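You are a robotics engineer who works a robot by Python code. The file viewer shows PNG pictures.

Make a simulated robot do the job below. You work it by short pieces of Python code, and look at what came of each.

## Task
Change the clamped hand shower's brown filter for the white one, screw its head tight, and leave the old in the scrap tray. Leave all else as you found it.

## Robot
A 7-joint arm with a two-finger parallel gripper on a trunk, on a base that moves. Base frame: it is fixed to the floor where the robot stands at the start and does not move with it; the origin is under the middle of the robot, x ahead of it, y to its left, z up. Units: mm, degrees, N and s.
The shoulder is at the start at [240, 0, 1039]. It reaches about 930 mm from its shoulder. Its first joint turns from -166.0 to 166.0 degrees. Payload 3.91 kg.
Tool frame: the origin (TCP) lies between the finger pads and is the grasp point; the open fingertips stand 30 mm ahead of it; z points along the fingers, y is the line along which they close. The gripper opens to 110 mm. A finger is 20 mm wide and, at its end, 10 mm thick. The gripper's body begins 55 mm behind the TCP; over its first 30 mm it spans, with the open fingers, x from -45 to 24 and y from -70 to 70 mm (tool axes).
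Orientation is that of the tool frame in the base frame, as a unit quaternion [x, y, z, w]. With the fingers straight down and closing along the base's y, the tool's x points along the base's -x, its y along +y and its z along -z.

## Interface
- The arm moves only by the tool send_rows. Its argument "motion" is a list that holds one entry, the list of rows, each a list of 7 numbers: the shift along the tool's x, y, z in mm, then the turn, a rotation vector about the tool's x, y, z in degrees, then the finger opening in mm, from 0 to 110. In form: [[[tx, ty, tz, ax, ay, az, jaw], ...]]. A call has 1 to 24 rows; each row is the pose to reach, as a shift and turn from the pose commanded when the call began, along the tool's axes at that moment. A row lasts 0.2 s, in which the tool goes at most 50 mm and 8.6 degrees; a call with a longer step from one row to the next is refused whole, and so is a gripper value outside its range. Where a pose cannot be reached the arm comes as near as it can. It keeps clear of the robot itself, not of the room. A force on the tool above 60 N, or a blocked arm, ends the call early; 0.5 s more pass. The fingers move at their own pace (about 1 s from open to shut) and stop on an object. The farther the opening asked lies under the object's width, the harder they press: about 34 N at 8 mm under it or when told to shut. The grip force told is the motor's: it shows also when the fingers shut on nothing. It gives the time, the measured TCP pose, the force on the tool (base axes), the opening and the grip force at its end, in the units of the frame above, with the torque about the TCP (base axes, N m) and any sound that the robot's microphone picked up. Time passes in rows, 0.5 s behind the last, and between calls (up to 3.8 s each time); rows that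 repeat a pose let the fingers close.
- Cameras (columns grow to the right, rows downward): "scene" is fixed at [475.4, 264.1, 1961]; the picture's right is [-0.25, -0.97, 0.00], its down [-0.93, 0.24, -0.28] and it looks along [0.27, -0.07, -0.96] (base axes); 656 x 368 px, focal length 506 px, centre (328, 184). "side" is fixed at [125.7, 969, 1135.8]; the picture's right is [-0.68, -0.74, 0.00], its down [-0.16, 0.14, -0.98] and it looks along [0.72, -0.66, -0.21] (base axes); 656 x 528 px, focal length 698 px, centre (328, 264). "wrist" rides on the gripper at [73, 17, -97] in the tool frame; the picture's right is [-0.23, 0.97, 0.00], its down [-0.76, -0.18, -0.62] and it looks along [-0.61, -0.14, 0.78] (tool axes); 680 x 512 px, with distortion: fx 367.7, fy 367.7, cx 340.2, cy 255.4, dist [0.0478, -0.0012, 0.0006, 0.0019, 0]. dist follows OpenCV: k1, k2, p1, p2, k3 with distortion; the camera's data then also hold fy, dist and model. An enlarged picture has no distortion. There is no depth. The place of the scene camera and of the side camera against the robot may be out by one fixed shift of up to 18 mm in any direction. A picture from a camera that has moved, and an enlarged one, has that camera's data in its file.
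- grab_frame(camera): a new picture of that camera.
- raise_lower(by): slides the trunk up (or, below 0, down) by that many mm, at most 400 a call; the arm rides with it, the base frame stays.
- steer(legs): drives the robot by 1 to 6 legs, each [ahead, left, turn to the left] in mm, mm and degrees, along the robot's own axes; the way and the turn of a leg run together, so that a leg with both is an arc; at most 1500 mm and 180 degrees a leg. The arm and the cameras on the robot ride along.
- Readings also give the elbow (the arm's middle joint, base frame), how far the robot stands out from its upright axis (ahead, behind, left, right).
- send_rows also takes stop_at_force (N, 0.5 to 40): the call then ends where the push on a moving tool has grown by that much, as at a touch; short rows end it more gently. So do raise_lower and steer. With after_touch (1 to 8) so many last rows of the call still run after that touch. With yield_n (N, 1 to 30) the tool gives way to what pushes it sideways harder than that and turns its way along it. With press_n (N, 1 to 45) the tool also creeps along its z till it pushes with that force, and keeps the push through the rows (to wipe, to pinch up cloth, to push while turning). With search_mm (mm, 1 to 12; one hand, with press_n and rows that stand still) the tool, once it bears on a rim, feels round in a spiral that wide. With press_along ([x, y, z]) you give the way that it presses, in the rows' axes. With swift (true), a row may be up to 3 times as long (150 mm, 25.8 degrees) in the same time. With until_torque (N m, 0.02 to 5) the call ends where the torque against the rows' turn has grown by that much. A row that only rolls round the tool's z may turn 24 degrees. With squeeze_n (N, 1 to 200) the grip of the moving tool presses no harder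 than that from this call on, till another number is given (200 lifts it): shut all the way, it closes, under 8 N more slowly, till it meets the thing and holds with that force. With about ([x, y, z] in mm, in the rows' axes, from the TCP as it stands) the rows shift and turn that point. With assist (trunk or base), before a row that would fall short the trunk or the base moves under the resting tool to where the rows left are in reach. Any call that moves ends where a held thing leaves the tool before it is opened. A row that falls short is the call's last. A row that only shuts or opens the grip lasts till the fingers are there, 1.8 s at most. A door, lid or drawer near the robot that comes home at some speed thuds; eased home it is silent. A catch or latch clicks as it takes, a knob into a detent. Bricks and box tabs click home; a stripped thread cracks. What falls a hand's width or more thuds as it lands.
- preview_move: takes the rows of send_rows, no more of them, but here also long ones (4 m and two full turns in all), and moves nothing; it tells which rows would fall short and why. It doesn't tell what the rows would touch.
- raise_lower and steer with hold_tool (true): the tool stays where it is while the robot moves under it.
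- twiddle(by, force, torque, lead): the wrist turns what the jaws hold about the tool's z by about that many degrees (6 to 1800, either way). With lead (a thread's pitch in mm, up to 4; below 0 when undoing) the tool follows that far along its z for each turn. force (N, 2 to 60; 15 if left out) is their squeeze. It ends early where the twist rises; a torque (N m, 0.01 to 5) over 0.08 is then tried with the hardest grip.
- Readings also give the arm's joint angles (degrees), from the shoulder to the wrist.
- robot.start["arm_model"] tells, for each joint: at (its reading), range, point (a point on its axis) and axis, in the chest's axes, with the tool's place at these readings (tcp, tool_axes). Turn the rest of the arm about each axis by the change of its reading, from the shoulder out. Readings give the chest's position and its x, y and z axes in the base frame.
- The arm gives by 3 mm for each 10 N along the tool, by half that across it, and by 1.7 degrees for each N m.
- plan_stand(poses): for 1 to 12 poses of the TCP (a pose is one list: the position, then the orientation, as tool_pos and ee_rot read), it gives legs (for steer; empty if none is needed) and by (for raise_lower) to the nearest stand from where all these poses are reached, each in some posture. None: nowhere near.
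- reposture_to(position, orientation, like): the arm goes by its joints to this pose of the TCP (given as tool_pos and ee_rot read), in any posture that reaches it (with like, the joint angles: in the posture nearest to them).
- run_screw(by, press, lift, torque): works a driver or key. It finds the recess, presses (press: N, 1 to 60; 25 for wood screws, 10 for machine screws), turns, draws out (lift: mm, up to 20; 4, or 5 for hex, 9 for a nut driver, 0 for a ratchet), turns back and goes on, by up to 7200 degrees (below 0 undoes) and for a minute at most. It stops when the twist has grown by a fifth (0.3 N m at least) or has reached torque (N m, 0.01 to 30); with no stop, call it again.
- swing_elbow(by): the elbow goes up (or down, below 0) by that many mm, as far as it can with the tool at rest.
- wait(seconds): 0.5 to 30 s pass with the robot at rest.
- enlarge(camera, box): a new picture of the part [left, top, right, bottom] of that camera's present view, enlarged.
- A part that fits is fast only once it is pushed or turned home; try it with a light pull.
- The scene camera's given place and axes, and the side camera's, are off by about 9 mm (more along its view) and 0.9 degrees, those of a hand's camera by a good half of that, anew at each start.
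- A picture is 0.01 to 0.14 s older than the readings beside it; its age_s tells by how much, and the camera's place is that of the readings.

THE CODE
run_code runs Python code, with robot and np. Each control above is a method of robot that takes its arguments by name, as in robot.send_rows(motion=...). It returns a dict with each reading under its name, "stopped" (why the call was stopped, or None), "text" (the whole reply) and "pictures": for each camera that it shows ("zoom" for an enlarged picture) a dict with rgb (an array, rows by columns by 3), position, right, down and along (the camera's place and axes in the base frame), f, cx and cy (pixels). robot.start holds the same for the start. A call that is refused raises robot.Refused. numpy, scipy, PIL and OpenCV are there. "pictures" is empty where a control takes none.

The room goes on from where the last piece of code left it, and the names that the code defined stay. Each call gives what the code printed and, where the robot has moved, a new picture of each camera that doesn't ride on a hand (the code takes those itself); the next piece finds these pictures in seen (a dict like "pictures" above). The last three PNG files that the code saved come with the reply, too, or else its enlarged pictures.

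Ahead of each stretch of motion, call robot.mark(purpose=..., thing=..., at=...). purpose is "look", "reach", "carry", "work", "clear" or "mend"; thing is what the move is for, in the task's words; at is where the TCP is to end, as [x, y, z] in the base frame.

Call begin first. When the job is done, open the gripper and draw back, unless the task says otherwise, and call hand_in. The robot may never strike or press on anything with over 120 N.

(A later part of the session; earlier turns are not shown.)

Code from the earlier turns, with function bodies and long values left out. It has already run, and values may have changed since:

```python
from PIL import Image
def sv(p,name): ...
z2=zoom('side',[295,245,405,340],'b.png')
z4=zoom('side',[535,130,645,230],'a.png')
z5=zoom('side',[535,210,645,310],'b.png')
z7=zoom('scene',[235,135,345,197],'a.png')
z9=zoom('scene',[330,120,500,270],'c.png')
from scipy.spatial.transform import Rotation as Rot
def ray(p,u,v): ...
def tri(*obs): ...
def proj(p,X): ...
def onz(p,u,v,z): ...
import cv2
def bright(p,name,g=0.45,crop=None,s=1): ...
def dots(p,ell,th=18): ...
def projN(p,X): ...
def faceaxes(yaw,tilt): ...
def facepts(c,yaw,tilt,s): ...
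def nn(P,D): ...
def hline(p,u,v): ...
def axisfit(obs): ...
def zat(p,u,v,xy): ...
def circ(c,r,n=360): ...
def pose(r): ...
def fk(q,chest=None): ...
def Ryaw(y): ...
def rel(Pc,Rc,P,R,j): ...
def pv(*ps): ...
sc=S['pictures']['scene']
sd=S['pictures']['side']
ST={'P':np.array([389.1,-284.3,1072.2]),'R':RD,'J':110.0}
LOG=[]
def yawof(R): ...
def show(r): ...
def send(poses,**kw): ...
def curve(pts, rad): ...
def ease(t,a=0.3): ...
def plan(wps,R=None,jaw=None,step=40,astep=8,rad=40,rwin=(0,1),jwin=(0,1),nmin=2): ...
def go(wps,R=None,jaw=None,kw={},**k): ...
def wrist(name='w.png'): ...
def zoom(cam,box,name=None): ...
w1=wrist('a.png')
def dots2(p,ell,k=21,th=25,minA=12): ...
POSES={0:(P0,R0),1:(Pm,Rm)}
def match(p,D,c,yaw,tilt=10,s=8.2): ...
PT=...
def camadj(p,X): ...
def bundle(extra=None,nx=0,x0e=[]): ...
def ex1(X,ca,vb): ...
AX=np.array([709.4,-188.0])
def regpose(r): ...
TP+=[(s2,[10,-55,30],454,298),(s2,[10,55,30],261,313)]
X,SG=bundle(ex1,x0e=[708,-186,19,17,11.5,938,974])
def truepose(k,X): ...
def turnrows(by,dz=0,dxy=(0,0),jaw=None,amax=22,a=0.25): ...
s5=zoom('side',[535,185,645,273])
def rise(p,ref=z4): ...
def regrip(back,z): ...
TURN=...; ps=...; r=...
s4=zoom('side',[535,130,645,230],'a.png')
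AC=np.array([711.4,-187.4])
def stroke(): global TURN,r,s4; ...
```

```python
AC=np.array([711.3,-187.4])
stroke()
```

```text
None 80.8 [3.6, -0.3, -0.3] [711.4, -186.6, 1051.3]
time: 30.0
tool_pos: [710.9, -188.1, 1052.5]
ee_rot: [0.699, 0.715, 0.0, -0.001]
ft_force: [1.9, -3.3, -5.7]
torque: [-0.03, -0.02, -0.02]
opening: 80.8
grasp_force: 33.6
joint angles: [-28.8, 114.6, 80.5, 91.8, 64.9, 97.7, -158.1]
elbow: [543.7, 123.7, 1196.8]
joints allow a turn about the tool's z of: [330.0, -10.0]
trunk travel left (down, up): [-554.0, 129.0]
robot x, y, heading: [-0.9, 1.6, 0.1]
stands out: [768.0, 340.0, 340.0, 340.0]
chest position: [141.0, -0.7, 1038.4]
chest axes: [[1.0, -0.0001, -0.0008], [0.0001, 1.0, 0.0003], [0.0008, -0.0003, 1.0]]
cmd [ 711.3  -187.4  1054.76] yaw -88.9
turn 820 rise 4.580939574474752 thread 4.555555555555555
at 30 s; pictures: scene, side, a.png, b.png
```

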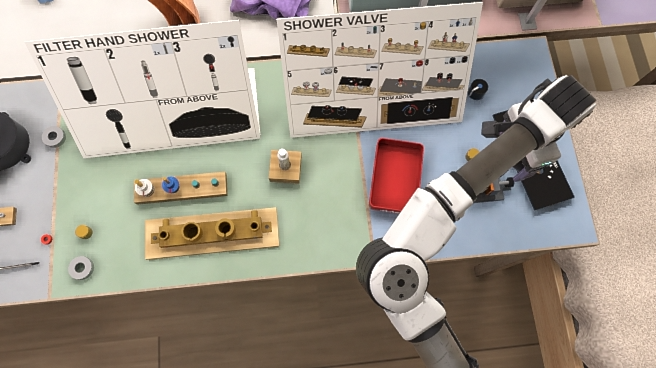

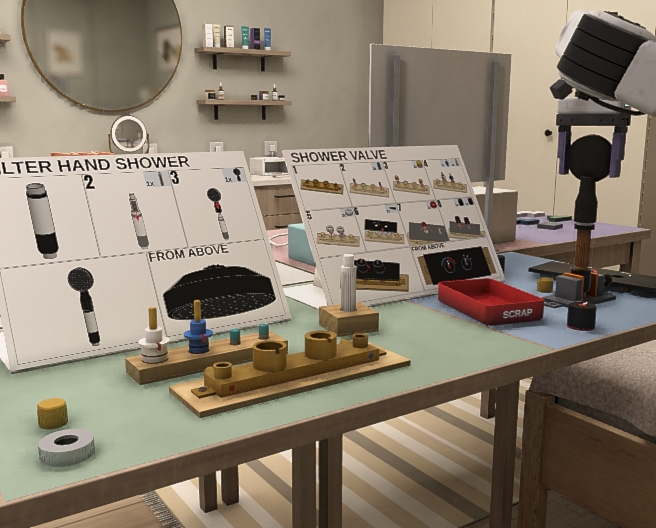

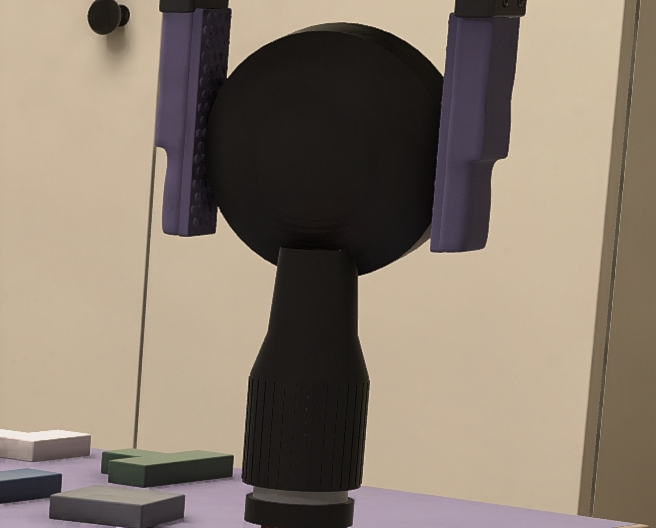

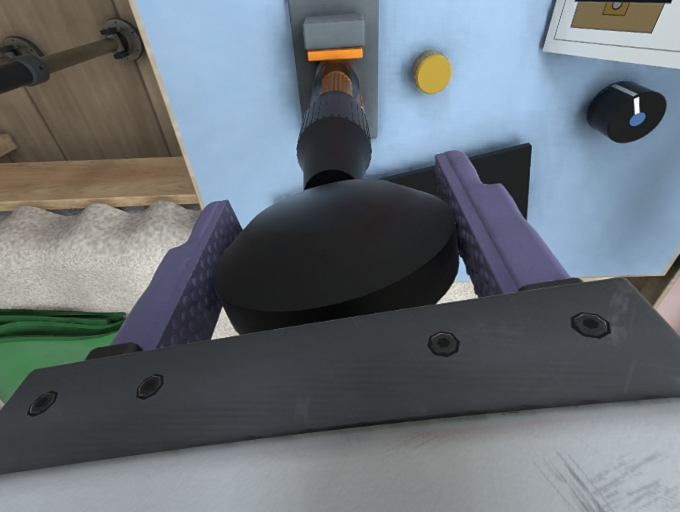

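```python
AC=np.array([711.4,-187.5])
stroke()
```

```text
None 81.3 [3.0, -0.8, 0.0] [711.0, -187.5, 1054.1]
time: 37.1
tool_pos: [711.8, -187.9, 1054.8]
ee_rot: [0.699, 0.715, -0.001, 0.001]
ft_force: [-0.7, -0.3, -3.8]
torque: [-0.01, -0.02, -0.05]
opening: 81.3
grasp_force: 34.2
joint angles: [-29.1, 117.4, 83.0, 91.5, 62.1, 95.4, -156.7]
elbow: [539.6, 122.9, 1210.0]
joints allow a turn about the tool's z of: [330.0, -10.0]
trunk travel left (down, up): [-554.0, 128.0]
robot x, y, heading: [-0.9, 1.6, 0.1]
stands out: [768.0, 340.0, 340.0, 340.0]
chest position: [140.1, 0.4, 1040.2]
chest axes: [[1.0, 0.0, -0.0003], [0.0, 1.0, 0.0001], [0.0003, -0.0001, 1.0]]
cmd [ 711.4  -187.5  1055.76] yaw -88.9
turn 1000 rise 5.612008320451223 thread 5.555555555555555
at 37 s; pictures: scene, side, a.png, b.png
```

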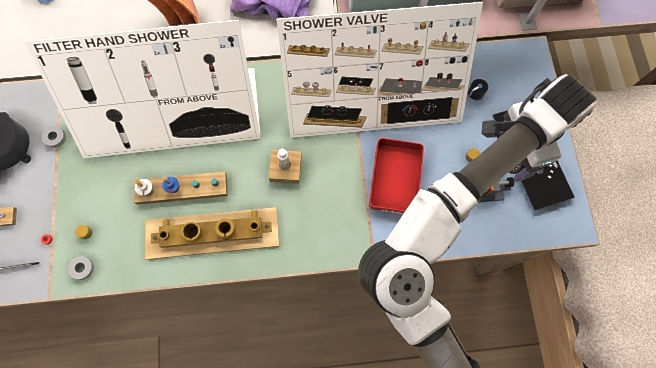

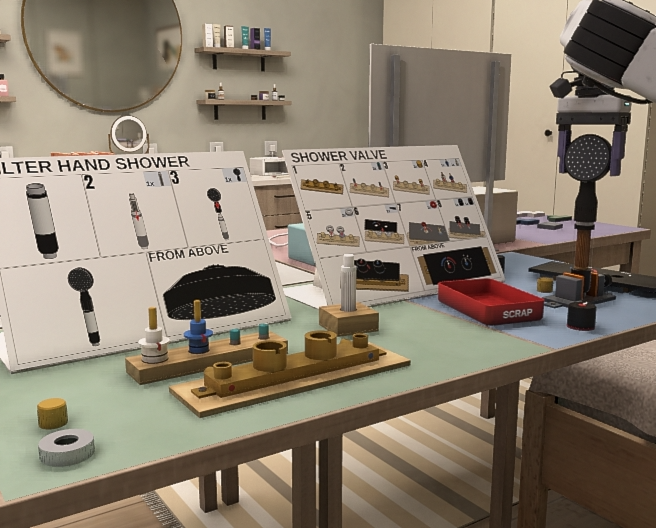

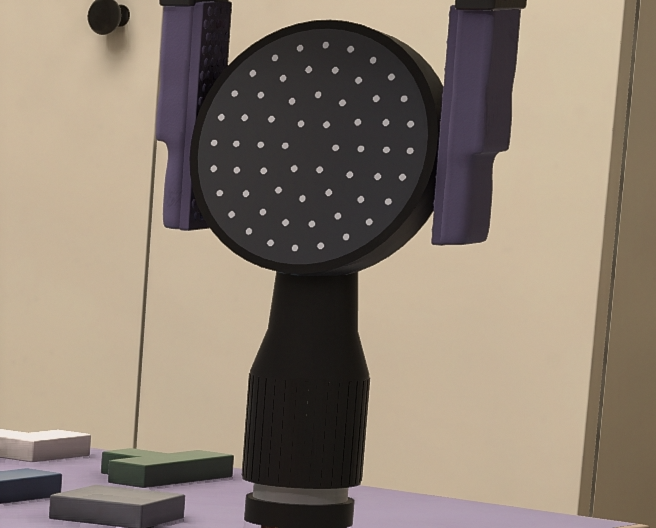

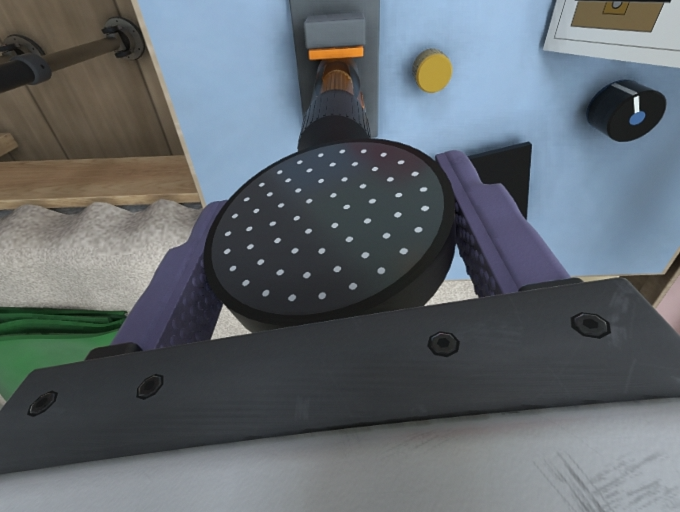

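```python
stroke()
```

```text
None 81.1 [1.6, -1.4, -0.4] [711.7, -187.7, 1054.4]
time: 43.9
tool_pos: [711.2, -187.9, 1056.5]
ee_rot: [0.698, 0.716, -0.001, 0.001]
ft_force: [0.5, -0.3, -1.3]
torque: [0.03, -0.01, -0.04]
opening: 81.1
grasp_force: 33.9
joint angles: [-29.0, 116.6, 82.0, 91.5, 63.0, 96.4, -157.3]
elbow: [533.2, 124.9, 1204.0]
joints allow a turn about the tool's z of: [330.0, -10.0]
trunk travel left (down, up): [-554.0, 128.0]
robot x, y, heading: [-0.9, 1.6, 0.1]
stands out: [767.0, 340.0, 340.0, 340.0]
chest position: [140.0, 0.5, 1040.7]
chest axes: [[1.0, 0.0, -0.0001], [0.0, 1.0, 0.0], [0.0001, 0.0, 1.0]]
cmd [ 711.4  -187.5  1056.76] yaw -88.9
turn 1180 rise 8.540190433124177 thread 6.555555555555555
at 44 s; pictures: scene, side, a.png, b.png
```

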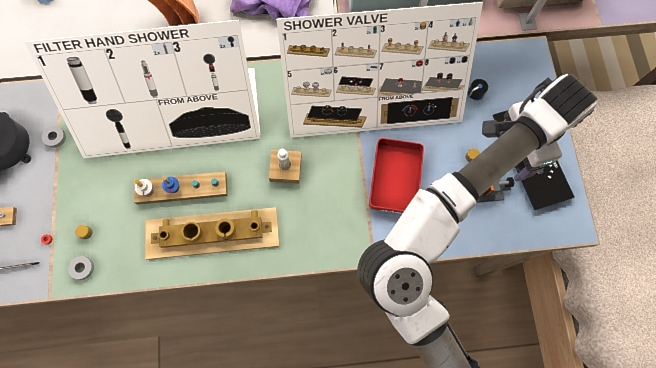

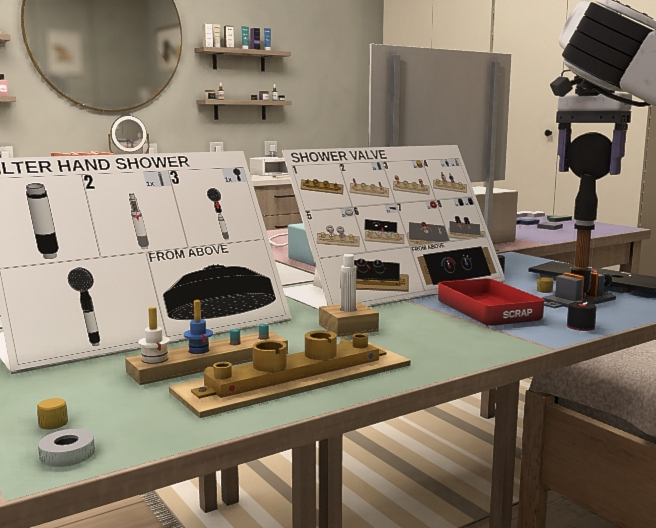

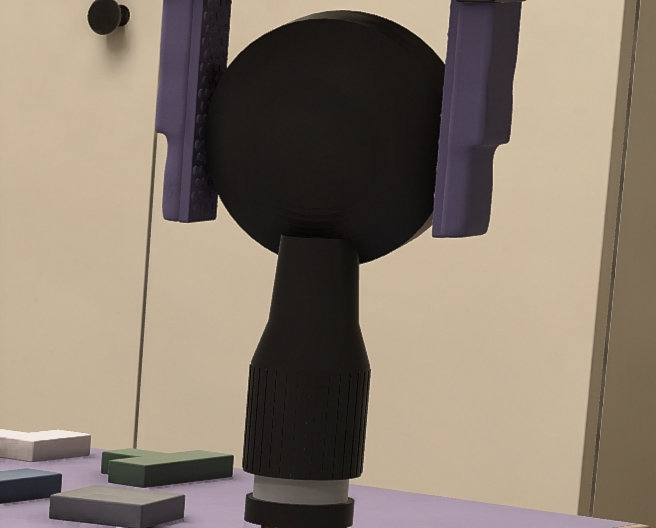

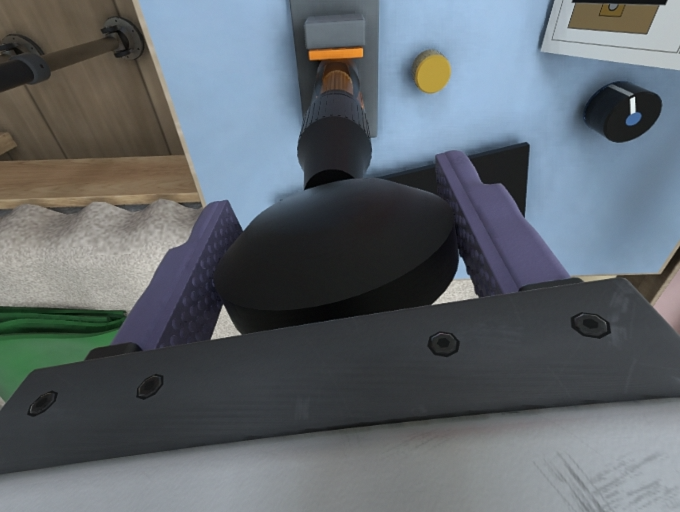

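```python
HEADFREE=(ST['P'].copy(),ST['R'])
hf=zoom('wrist',[200,0,480,210],'b.png');hf2=zoom('wrist',[180,120,540,350]);hfs=s4
c=camadj(dict(w1,cam='wrist',k=1),X)
im=np.ascontiguousarray(np.asarray(w1['rgb']).copy())
def projD(c,W):
    d=np.atleast_2d(W)-c['position'];q=np.stack([d@c['right'],d@c['down'],d@c['along']],1)
    return cv2.projectPoints(q,np.zeros(3),np.zeros(3),np.array([[367.7,0,340.2],[0,367.7,255.4],[0,0,1]]),np.array(w1['dist']))[0][:,0]
HS=np.array([622.,-135.])
cv2.polylines(im,[projD(c,circ([*HS,800.5],19)).astype(np.int32)],True,(255,255,0),1);Image.fromarray(im).save('a.png')
csc=camadj(sc,X);csd=camadj(sd,X)
print('edge',onz(csc,375,266,800.5),onz(csc,520,252,800.5),'knob',onz(csd,581,326,800.5))
c9=camadj(z9,X);TR=np.array([onz(c9,u,v,831) for u,v in[(216,212),(334,228),(351,58),(237,43)]]);print(TR,TR.mean(0))
print('block foot',tri((camadj(z2,X),260,510),(camadj(z7,X),209,280)),tri((camadj(z2,X),487,479),(camadj(z7,X),384,290)))
print('tab foot',zat(camadj(z5,X),139,519,X['pt']['tabB'][:2]),'plate foot',zat(camadj(z5,X),466,474,X['pt']['plateC'][:2]),'head bottom',zat(camadj(s4,X),303,472,AX))
```

```text
edge [597.27  91.64 800.5 ] [ 543.78 -235.27  800.5 ] knob [630.36 -44.57 800.5 ]
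[[725.84  70.39 831.  ]
 [683.88 -30.16 831.  ]
 [838.85 -96.93 831.  ]
 [881.06   4.3  831.  ]] [782.41 -13.1  831.  ]
block foot (array([847.6 , 274.85, 801.65]), [0.1, 0.1]) (array([826.3 , 209.03, 801.11]), [0.0, 0.0])
tab foot 800.8633307377513 plate foot 799.8709877328733 head bottom 946.1486329128759
at 44 s; pictures: b.png, a.png
```

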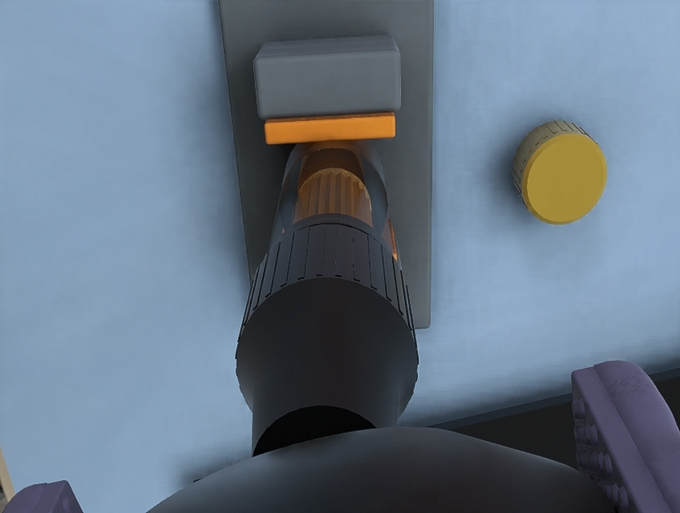

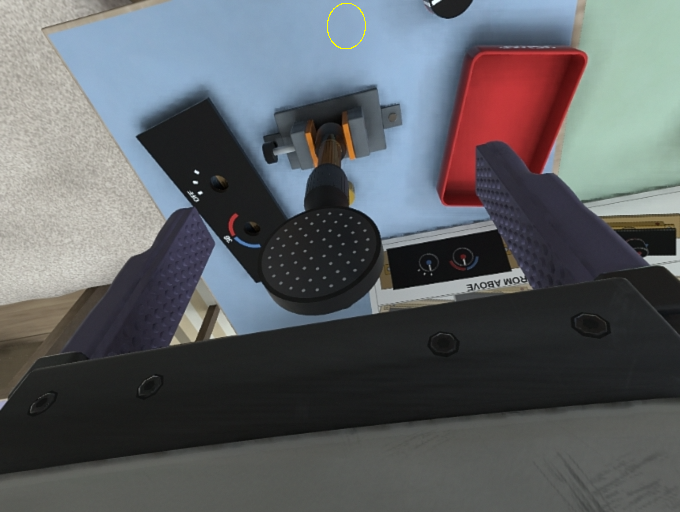

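```python
t=zoom('side',[535,210,645,310])
a=np.asarray(z5['rgb']).astype(float)[280:330,255:310].mean((1,2));b=np.asarray(t['rgb']).astype(float)[280:330,255:310].mean((1,2))
print('filter foot edge',np.argmin(np.diff(a)),np.argmin(np.diff(b)))
HS=np.array([705.,195.])
ps=plan([[*AC,1120],[*HS,1040],[*HS,913]],rad=[36,90],step=42)
pr=robot.preview_move(motion=[[rel(ST['P'],ST['R'],*p) for p in ps[:24]]]);print(len(ps),pr['text'])
if abs(np.argmin(np.diff(a))-np.argmin(np.diff(b)))<=1 and 'every row' in pr['text'] and len(ps)<=23:
    robot.mark(purpose='carry',thing="hand shower's head",at=[*HS,912])
    ps.append((np.r_[HS,912],ST['R'],65))
    r=send(ps);show(r)
    u,v=proj(csd,[*HS,820]);t=zoom('side',[u-55,v-44,u+55,v+44],'a.png');w=wrist('b.png')
    print(projN(camadj(t,X),[[*HS,800.5]]))
    sb=zoom('side',[535,185,645,273],'c.png')
```

```text
filter foot edge 33 33
19 every row is in reach
time: 48.3
tool_pos: [703.8, 194.3, 912.2]
ee_rot: [0.7, 0.715, 0.001, 0.001]
ft_force: [-0.2, 0.6, -0.9]
torque: [0.02, -0.05, 0.01]
opening: 81.1
grasp_force: 34.1
joint angles: [-74.2, 97.4, 84.8, 101.9, 81.7, 93.5, -119.5]
elbow: [373.5, 333.8, 1090.4]
joints allow a turn about the tool's z of: [290.0, -50.0]
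trunk travel left (down, up): [-554.0, 128.0]
robot x, y, heading: [-0.9, 1.6, 0.1]
stands out: [760.0, 340.0, 401.0, 340.0]
chest position: [140.2, 0.8, 1039.7]
chest axes: [[1.0, 0.0, -0.0001], [0.0, 1.0, 0.0], [0.0001, 0.0, 1.0]]
cmd [705. 195. 912.] yaw -88.9
[[326.99 345.12]]
at 48 s; pictures: scene, side, a.png, b.png, c.png
```

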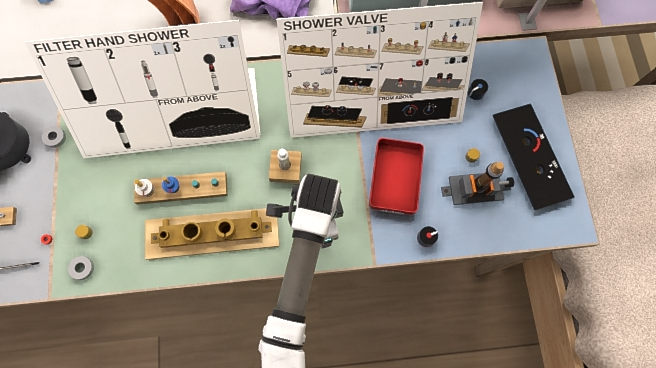

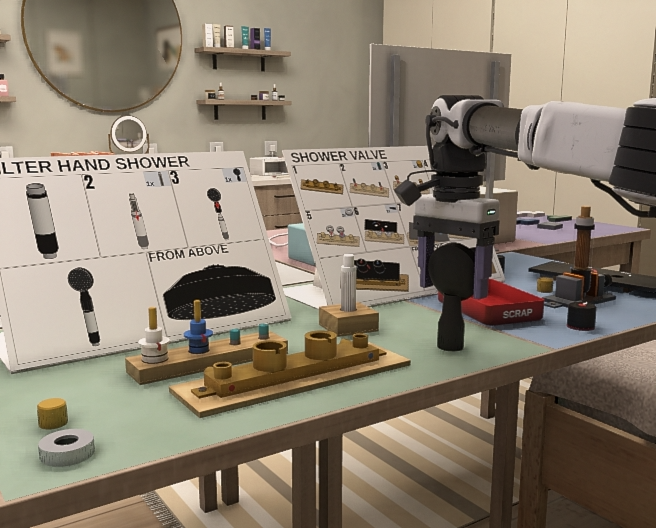

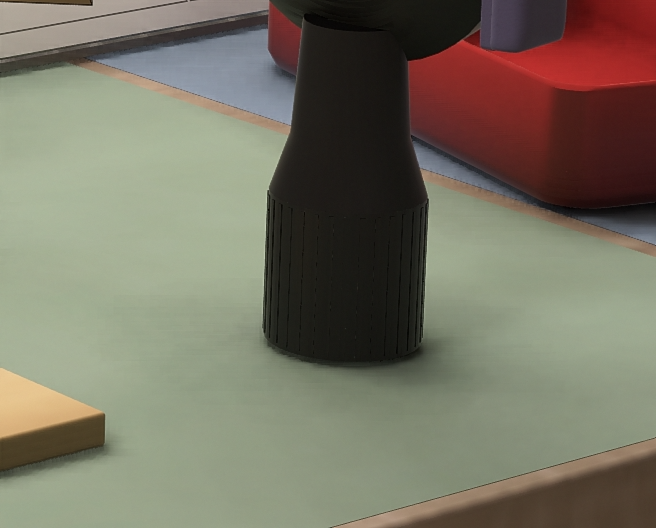

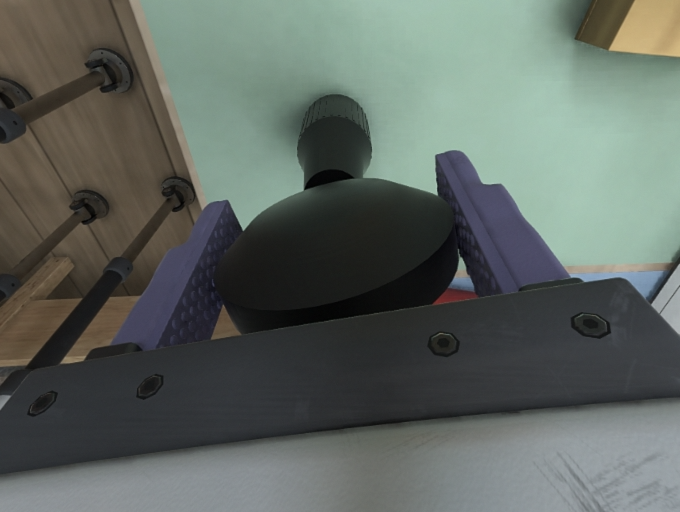

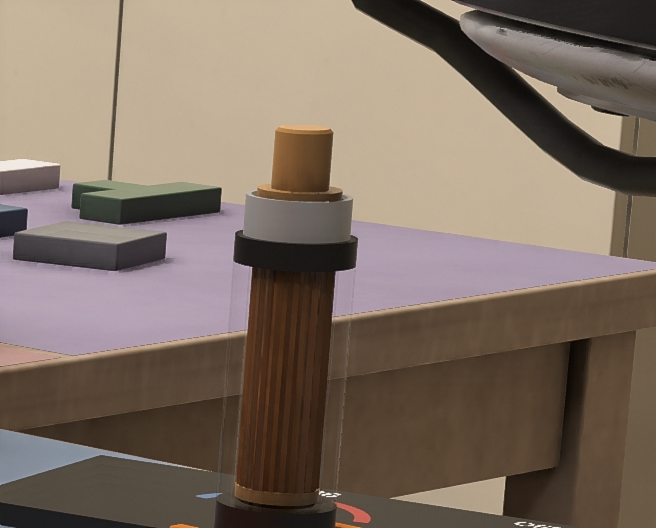

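```python
r=send([(np.r_[HS,911],ST['R'],65),(np.r_[HS,910.2],ST['R'],65)]);show(r)
k=regpose(r)
t2=zoom('side',[u-55,v-44,u+55,v+44],'a.png')
s6=zoom('side',[400,222,510,310],'b.png');s6['k']=k
c1=zoom('scene',[440,143,550,205],'c.png')
hs=zoom('wrist',[200,0,480,210]);hs2=zoom('wrist',[180,120,540,350])
```

```text
time: 49.1
tool_pos: [704.5, 194.0, 910.7]
ee_rot: [0.7, 0.715, 0.0, 0.0]
ft_force: [-0.4, -0.3, -0.2]
torque: [-0.03, 0.02, 0.0]
opening: 81.1
grasp_force: 34.1
joint angles: [-74.2, 97.3, 84.9, 101.9, 81.9, 93.4, -119.5]
elbow: [373.5, 333.8, 1090.4]
joints allow a turn about the tool's z of: [290.0, -50.0]
trunk travel left (down, up): [-554.0, 128.0]
robot x, y, heading: [-0.9, 1.6, 0.1]
stands out: [761.0, 340.0, 401.0, 340.0]
chest position: [140.1, 0.8, 1039.7]
chest axes: [[1.0, 0.0, 0.0], [0.0, 1.0, 0.0], [0.0, 0.0, 1.0]]
cmd [705.  195.  910.2] yaw -88.9
at 49 s; pictures: scene, side, a.png, b.png, c.png
```

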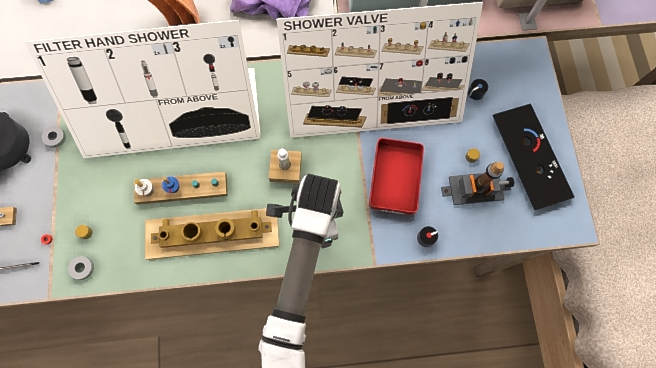

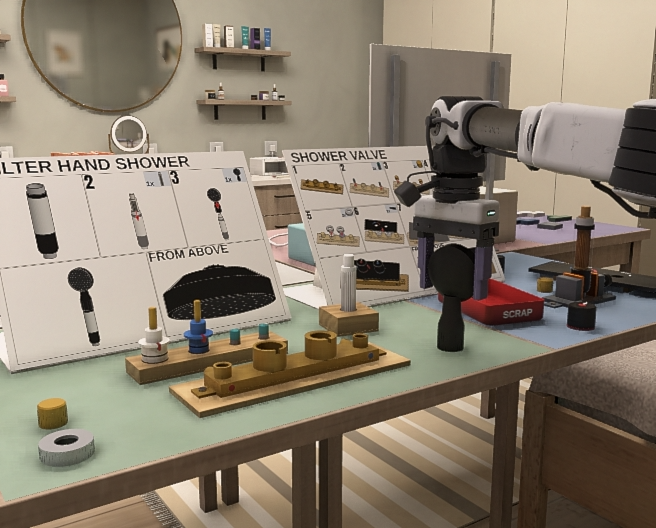

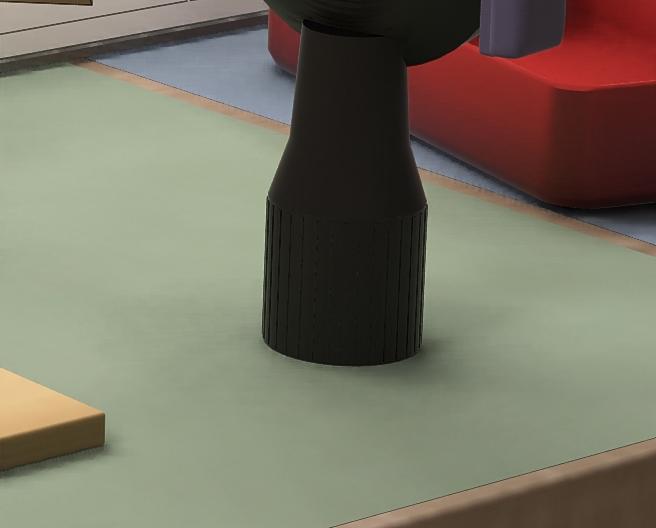

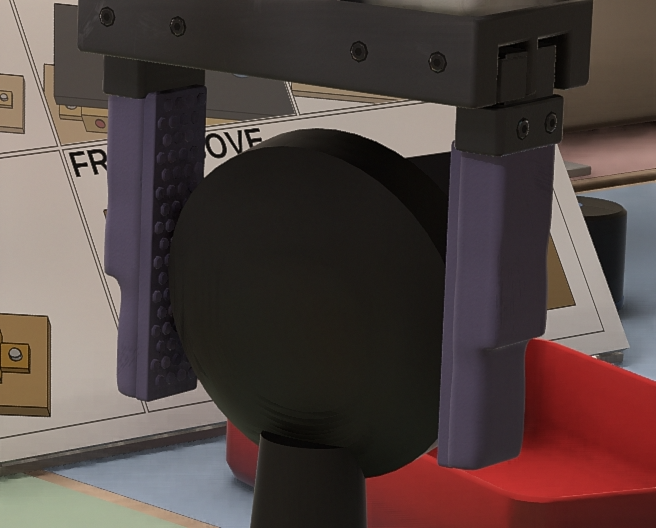

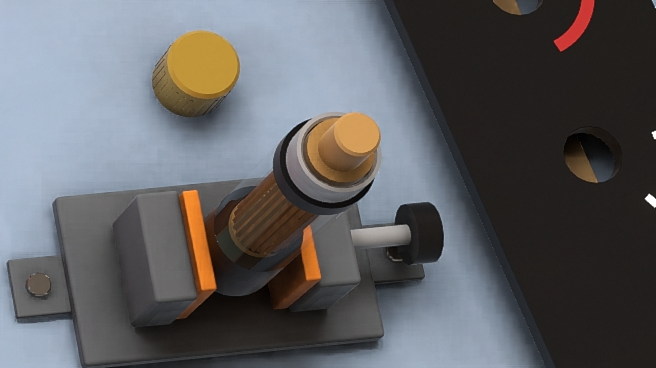

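```python
robot.mark(purpose='clear',thing="hand shower's head",at=[*HS,910])
Ph=np.r_[HS,909.8]
r=send([(Ph,ST['R'],65),(Ph,ST['R'],104)]);show(r)
HEADSET=(ST['P'].copy(),ST['R'])
s7=zoom('side',[400,222,510,310],'a.png');ho=zoom('wrist',[180,120,540,350],'b.png')
csb=camadj(sb,X)
print('stem top',zat(csb,304,129,AX),'shoulder',zat(csb,300,190,AX),'neck top',zat(csb,299,196,AX),'ring top',zat(csb,296,235,AX))
```

```text
time: 50.0
tool_pos: [703.9, 193.1, 909.5]
ee_rot: [0.7, 0.715, 0.0, 0.0]
ft_force: [0.3, 0.1, 0.3]
torque: [0.01, -0.02, 0.01]
opening: 104.1
grasp_force: 0.1
joint angles: [-74.1, 97.2, 85.0, 101.9, 81.9, 93.4, -119.5]
elbow: [370.9, 333.1, 1089.0]
joints allow a turn about the tool's z of: [290.0, -50.0]
trunk travel left (down, up): [-554.0, 128.0]
robot x, y, heading: [-0.9, 1.6, 0.1]
stands out: [771.0, 340.0, 401.0, 340.0]
chest position: [140.1, 0.8, 1039.7]
chest axes: [[1.0, 0.0, 0.0001], [0.0, 1.0, 0.0], [-0.0001, 0.0, 1.0]]
cmd [705.  195.  909.8] yaw -88.9
stem top 968.9418956754175 shoulder 951.0545431337276 neck top 949.2810900352753 ring top 937.7741484091298
at 50 s; pictures: scene, side, a.png, b.png
```

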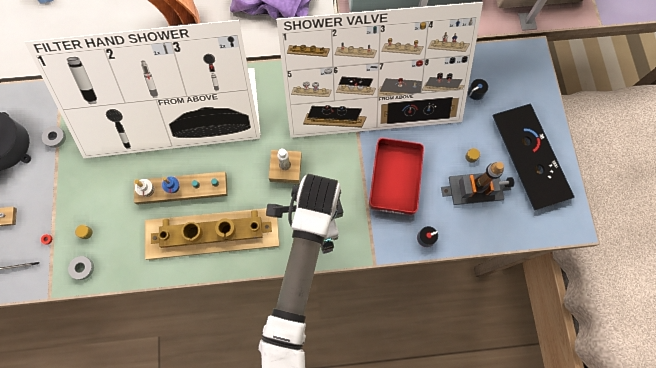

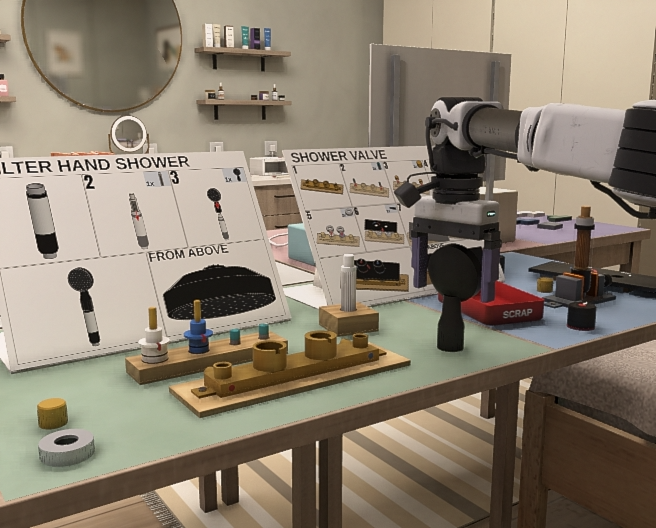

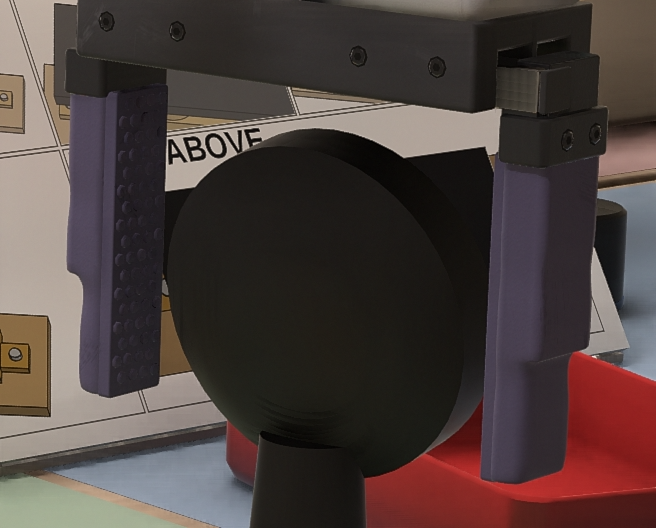

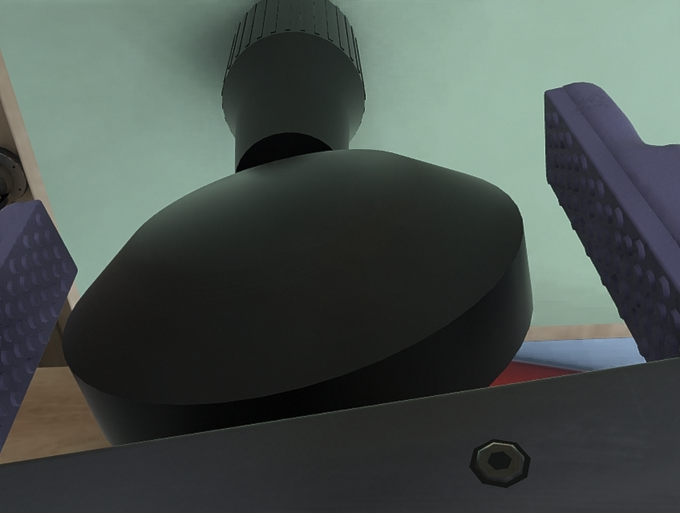

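```python
ZG=984.0
robot.mark(purpose='reach',thing="brown filter",at=[*AC,ZG])
r=go([[*HS,1030],[*AC,1045],[*AC,ZG]],Ryaw(200),jaw=40,rad=[65,45],step=42,rwin=(.18,.9),jwin=(.25,.7));show(r)
k=regpose(r)
b1=zoom('side',[535,185,645,273],'a.png');b1['k']=k
b2=zoom('wrist',[230,80,450,250],'b.png');b2['k']=k
w=wrist('c.png')
```

```text
18 rows
time: 54.0
tool_pos: [710.1, -188.6, 983.5]
ee_rot: [0.985, 0.175, 0.0, 0.002]
ft_force: [-0.1, 0.3, 0.0]
torque: [0.01, -0.02, -0.03]
opening: 39.7
grasp_force: 0.0
joint angles: [-28.8, 103.5, 80.0, 97.7, 75.1, 97.6, -91.2]
elbow: [564.8, 140.2, 1130.3]
joints allow a turn about the tool's z of: [260.0, -90.0]
trunk travel left (down, up): [-554.0, 128.0]
robot x, y, heading: [-0.9, 1.6, 0.1]
stands out: [809.0, 340.0, 340.0, 340.0]
chest position: [140.1, 0.8, 1039.7]
chest axes: [[1.0, 0.0, 0.0], [0.0, 1.0, 0.0], [0.0, 0.0, 1.0]]
cmd [ 711.4 -187.5  984. ] yaw -160.0
at 54 s; pictures: scene, side, a.png, b.png, c.png
```

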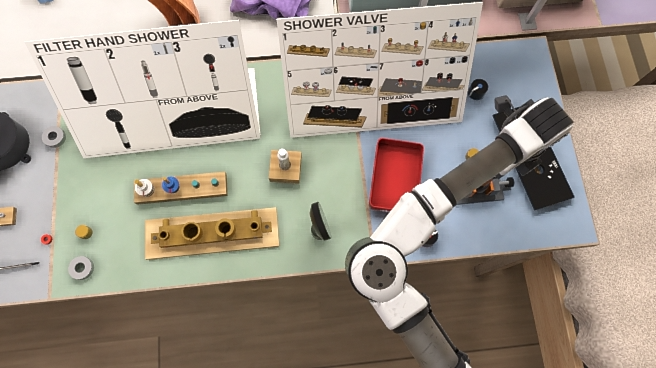

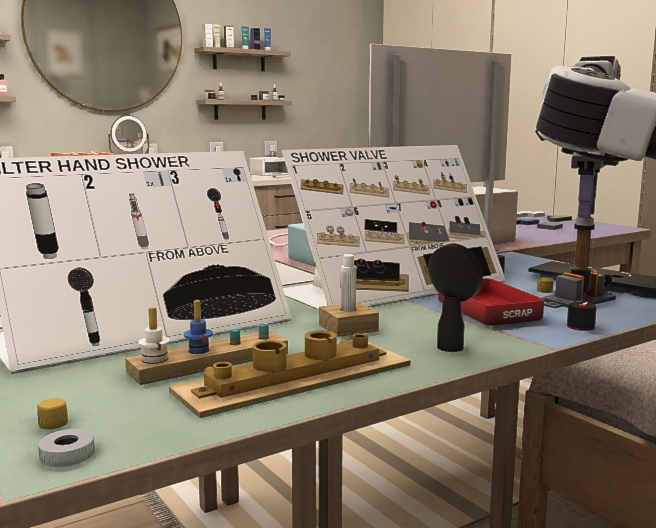

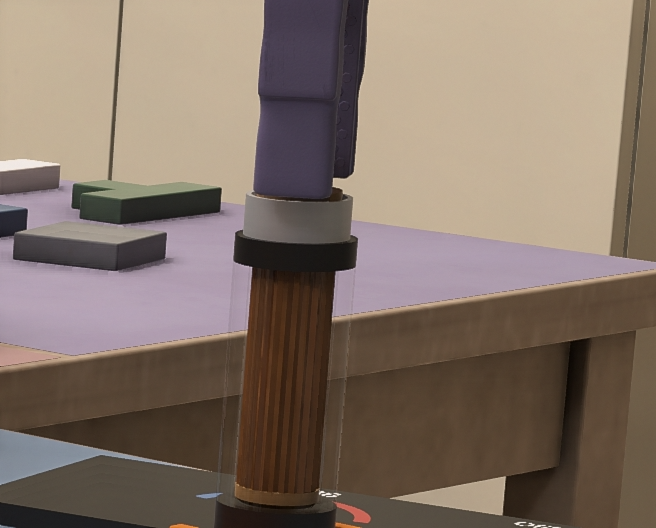

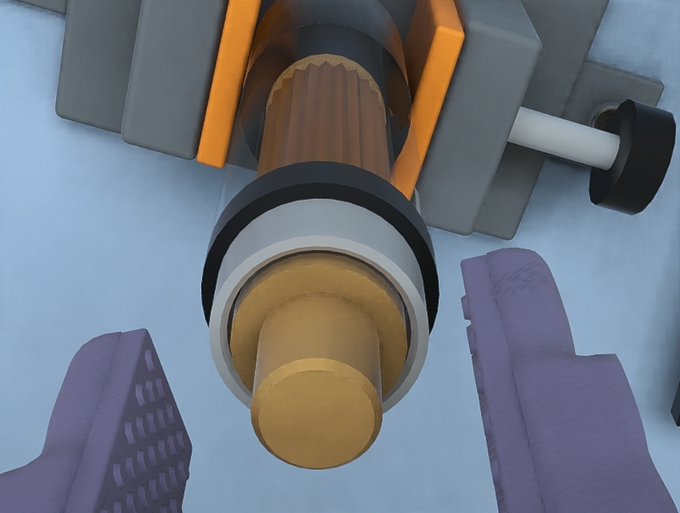

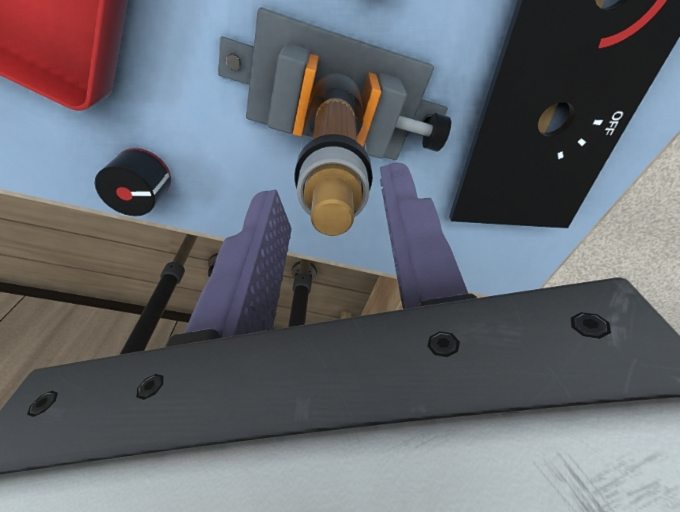

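```python
b3=zoom('wrist',[210,0,460,190]);b3['k']=k;bright(b3,'a.png',g=.8,s=1.5)
for n in('bolt','jawA','jawB','jawC','tabA','plateA'):print(n,1.5*projN(camadj(b3,X),X['pt'][n]))
Pk,Rk=POSES[k];cb2=camadj(b2,X)
print('tips',projN(cb2,Pk+Rk.apply([[10,-19.85,30],[-10,-19.85,30],[10,19.85,30]])))
for z in(968,969,970):print('stem top in tool',Rk.inv().apply(onz(cb2,316,413,z)-Pk))
Pk3,Rk3=POSES[3]
print('side tips',projN(camadj(s6,X),Pk3+Rk3.apply([[10,40.5,30],[-10,40.5,30],[10,-40.5,30]])))
print('mean read-cmd',np.mean([np.array(l[2]['tool_pos'])-l[0] for l in LOG[-5:]],0),np.mean([np.array(l[2]['tool_pos'])-l[0] for l in LOG],0))
```

```text
bolt [[106.03 262.16]]
jawA [[403.95 285.85]]
jawB [[376.98 560.17]]
jawC [[620.81 624.63]]
tabA [[ 58.06 163.65]]
plateA [[211.74  46.8 ]]
tips [[165.42 335.62]
 [210.66 457.95]
 [465.62 272.6 ]]
stem top in tool [ 2.92 -1.   15.49]
stem top in tool [ 3.54 -0.83 14.49]
stem top in tool [ 4.16 -0.66 13.49]
side tips [[137.9  406.25]
 [189.81 392.18]
 [421.5  469.46]]
mean read-cmd [-0.86 -1.02 -0.07] [-0.34 -0.48 -0.16]
at 54 s; pictures: a.png
```

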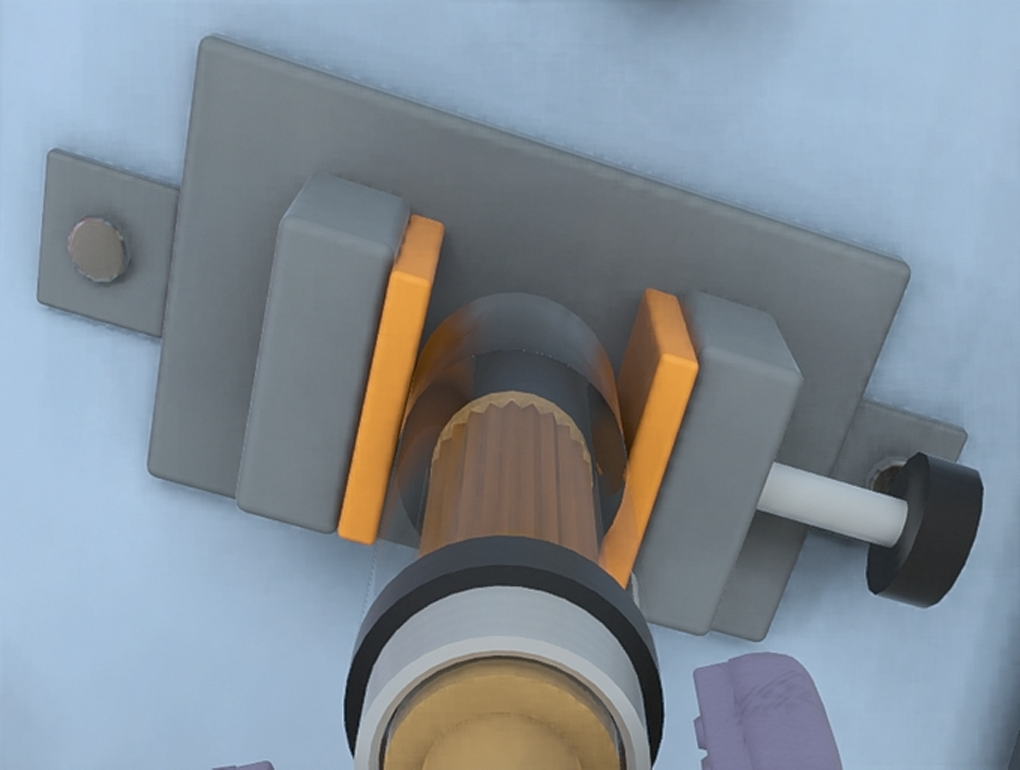

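```python
for n,(u_,v_) in dict(bolt=(96,249),jawA=(390,271),jawB=(374,544),tabA=(48,152),tabB=(37,301),plateA=(200,41),plateB=(148,473),plateC=(764,641)).items():PT[n].append((b3,u_/1.5,v_/1.5))
PT['btop']=[(b2,316,413),(sb,304,129),(c1,357,135)]
TP2=[(p,[t[0],t[1]+(0.8*np.sign(t[1]) if abs(t[1])==55 else 0),t[2]],u_,v_) for p,t,u_,v_ in TP]
TP=TP2+[(b2,[10,-20.7,30],146,328),(b2,[-10,-20.7,30],192,447),(b2,[10,20.7,30],461,261),(s6,[10,41.3,30],146,402),(s6,[-10,41.3,30],197,389),(s6,[10,-41.3,30],437,465)]
X,SG=bundle(ex1,x0e=[710,-187.5,19,17,11.5,938,974])
print(X['cam'],X['pose']);print(X['pt']);print('axis',X['e'],SG['e'],SG['pt']['wtop'])
Pt,Rt=truepose(4,X);print(Pt,Rt.inv().apply(X['pt']['btop']-Pt))
```

```text
tip wrist [-3.65 -7.31]
tip wrist [-2.87 -4.14]
tip wrist [-9.22 -6.85]
tip wrist [-9.7  -6.92]
tip side [-1.88 -1.66]
tip side [-2.37 -0.19]
tip side [-0.38 -0.18]
tip scene [-2.23  1.64]
tip scene [ 2.12 -0.61]
tip side [ 4.85 -2.12]
tip side [ 2.99 -2.31]
tip wrist [9.91 4.3 ]
tip wrist [9.58 6.86]
tip wrist [5.11 5.78]
tip side [0.77 0.07]
tip side [ 1.24 -0.75]
tip side [-1.69  0.5 ]
dots side 0.5792122777674382
dots scene 0.5158174285953283
dots wrist 1.1926188290379887
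dots wrist 1.1498838563690612
[-0.12  0.2   0.07  0.54  0.02  0.04  0.13 -0.19  0.39 -0.39  0.63 -0.56
 -0.33 -0.27  0.3   0.66 -0.36 -1.09 -0.41  1.28  1.94  0.95 -0.58 -1.02
 -0.66 -0.41  0.19 -0.06  2.11 -0.85]
{'scene': array([13.22, -4.69, 22.73,  0.49,  0.74, -0.07]), 'side': array([ 3.87, 12.  ,  5.  ,  0.39,  0.16,  0.08]), 'wrist': array([ 2.33,  1.17, -3.56, -0.04, -0.07, -0.05])} {0: array([ 0.15, -0.14,  0.03, -0.05, -0.05, -0.09]), 1: array([ 0.59,  0.38,  0.23,  0.  , -0.03,  0.07]), 2: array([-0.38,  0.04, -0.29,  0.1 ,  0.04,  0.  ]), 3: array([ 0.02,  0.03, -0.01,  0.  ,  0.01,  0.02]), 4: array([-0.28, -0.22,  0.07, -0.02, -0.01, -0.04])}
{'bolt': array([ 723.02, -116.33,  805.97]), 'jawA': array([ 735.07, -168.  ,  848.98]), 'jawB': array([ 695.02, -167.42,  849.32]), 'jawC': array([ 688.86, -207.25,  849.62]), 'plateA': array([ 754.96, -134.04,  807.84]), 'tabA': array([ 736.13, -108.73,  804.05]), 'tabB': array([ 712.98, -104.96,  803.41]), 'sq1': array([ 691.65, -358.19,  819.15]), 'sq2': array([ 702.58, -368.38,  818.78]), 'wtop': array([872.1 , 233.66, 915.71]), 'b1': array([850.02, 277.3 , 829.85]), 'b2': array([828.6 , 210.85, 829.5 ]), 'b3': array([916.09, 255.72, 829.88]), 's2L': array([1096.44,  180.06, 1065.1 ]), 's2R': array([1028.79, -235.67, 1064.57]), 'plateB': array([ 686.96, -123.61,  807.09]), 'plateC': array([ 668.86, -241.51,  806.68]), 'btop': array([ 711.82, -187.63,  968.78])}
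axis [ 711.42 -187.35   18.69   16.88   11.42  936.16  973.24] [0.5  0.54 0.17 0.21 0.32 1.14 0.95] [1.27 1.37 0.91]
[ 709.82 -188.82  983.57] [ 2.29 -0.49 14.79]
at 54 s; pictures: none, as the robot has not moved
```

```python
AF=AC+[1.6,1.1];Pf=np.r_[AF,984.7]
r=send([(Pf,ST['R'],30),(Pf,ST['R'],4),(Pf,ST['R'],4),(Pf,ST['R'],4)]);show(r)
b4=zoom('side',[535,185,645,273],'a.png');b5=zoom('wrist',[230,80,450,250],'b.png')
BROWN=(ST['P'].copy(),ST['R'],pose(r))
c9=camadj(z9,X);TR=np.array([onz(c9,u,v,831) for u,v in[(216,212),(334,228),(351,58),(237,43)]]);TC=TR.mean(0);print(TR,TC)
hd=-18;th=62
hv=np.array([np.cos(np.radians(hd)),np.sin(np.radians(hd)),0]);lv=np.array([-hv[1],hv[0],0])
RT=Rot.from_rotvec(-lv*th,degrees=True)*Ryaw(180+hd);print(RT.as_matrix())
PTr=TC-hv*62+lv*3;PTr[2]=804+128*np.cos(np.radians(th))+11.5*np.sin(np.radians(th))+2
ps=plan([[*AF,1125],[718,-55,1060],[*PTr[:2],950],PTr],RT,rad=[38,60,50],step=40,rwin=(.27,.95))
print(len(ps),PTr)
for p,R,j in ps:print(p,p+R.apply([0,0,128]))
print(robot.preview_move(motion=[[rel(ST['P'],ST['R'],*p) for p in ps[:24]]])['text'])
```

```text
time: 55.3
tool_pos: [711.3, -186.0, 983.1]
ee_rot: [0.985, 0.175, 0.001, 0.002]
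ft_force: [0.5, -0.9, -0.1]
mean force: [0.43, -0.61, 0.4]
torque: [-0.05, 0.04, 0.01]
opening: 14.6
grasp_force: 33.8
joint angles: [-29.0, 103.6, 79.9, 97.5, 75.1, 97.7, -90.9]
elbow: [564.8, 140.2, 1130.3]
joints allow a turn about the tool's z of: [260.0, -90.0]
trunk travel left (down, up): [-554.0, 128.0]
robot x, y, heading: [-0.9, 1.6, 0.1]
stands out: [811.0, 340.0, 340.0, 340.0]
chest position: [140.1, 0.7, 1039.7]
chest axes: [[1.0, 0.0, 0.0], [0.0, 1.0, 0.0001], [0.0, -0.0001, 1.0]]
cmd [ 713.  -186.4  984.7] yaw -160.0
[[727.14  72.13 831.  ]
 [685.02 -28.86 831.  ]
 [840.65 -95.92 831.  ]
 [883.04   5.76 831.  ]] [783.96 -11.72 831.  ]
[[ 0.45 -0.31  0.84]
 [-0.15 -0.95 -0.27]
 [ 0.88 -0.   -0.47]]
19 [725.92  10.29 876.25]
[ 713.   -186.4   987.74] [ 713.   -186.4   859.74]
[ 713.   -186.4   996.86] [ 713.   -186.4   868.86]
[ 713.   -186.4  1012.05] [ 713.   -186.4   884.05]
[ 713.   -186.4  1033.33] [ 713.   -186.4   905.33]
[ 713.   -186.4  1060.68] [ 713.   -186.4   932.68]
[ 713.01 -186.07 1093.83] [ 713.01 -186.07  965.83]
[ 713.87 -163.65 1112.45] [ 722.57 -163.66  984.74]
[ 715.06 -132.17 1098.17] [ 739.18 -132.99  972.47]
[ 716.26 -101.22 1082.65] [ 755.34 -103.86  960.8 ]
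[ 717.69  -72.33 1063.65] [771.01 -77.78 947.41]
[ 719.44  -47.25 1039.88] [786.   -56.41 930.93]
[ 721.45  -26.66 1012.14] [799.99 -40.4  912.01]
[723.55  -9.31 982.23] [812.59 -28.37 892.28]
[725.04   2.97 951.52] [822.55 -21.81 872.4 ]
[725.73   8.65 924.8 ] [828.96 -21.24 855.28]
[725.92  10.24 903.6 ] [832.77 -23.82 841.89]
[725.92  10.29 888.4 ] [833.41 -24.64 828.31]
[725.92  10.29 879.29] [833.41 -24.64 819.19]
[725.92  10.29 876.25] [833.41 -24.64 816.15]
every row is in reach
at 55 s; pictures: scene, side, a.png, b.png
```

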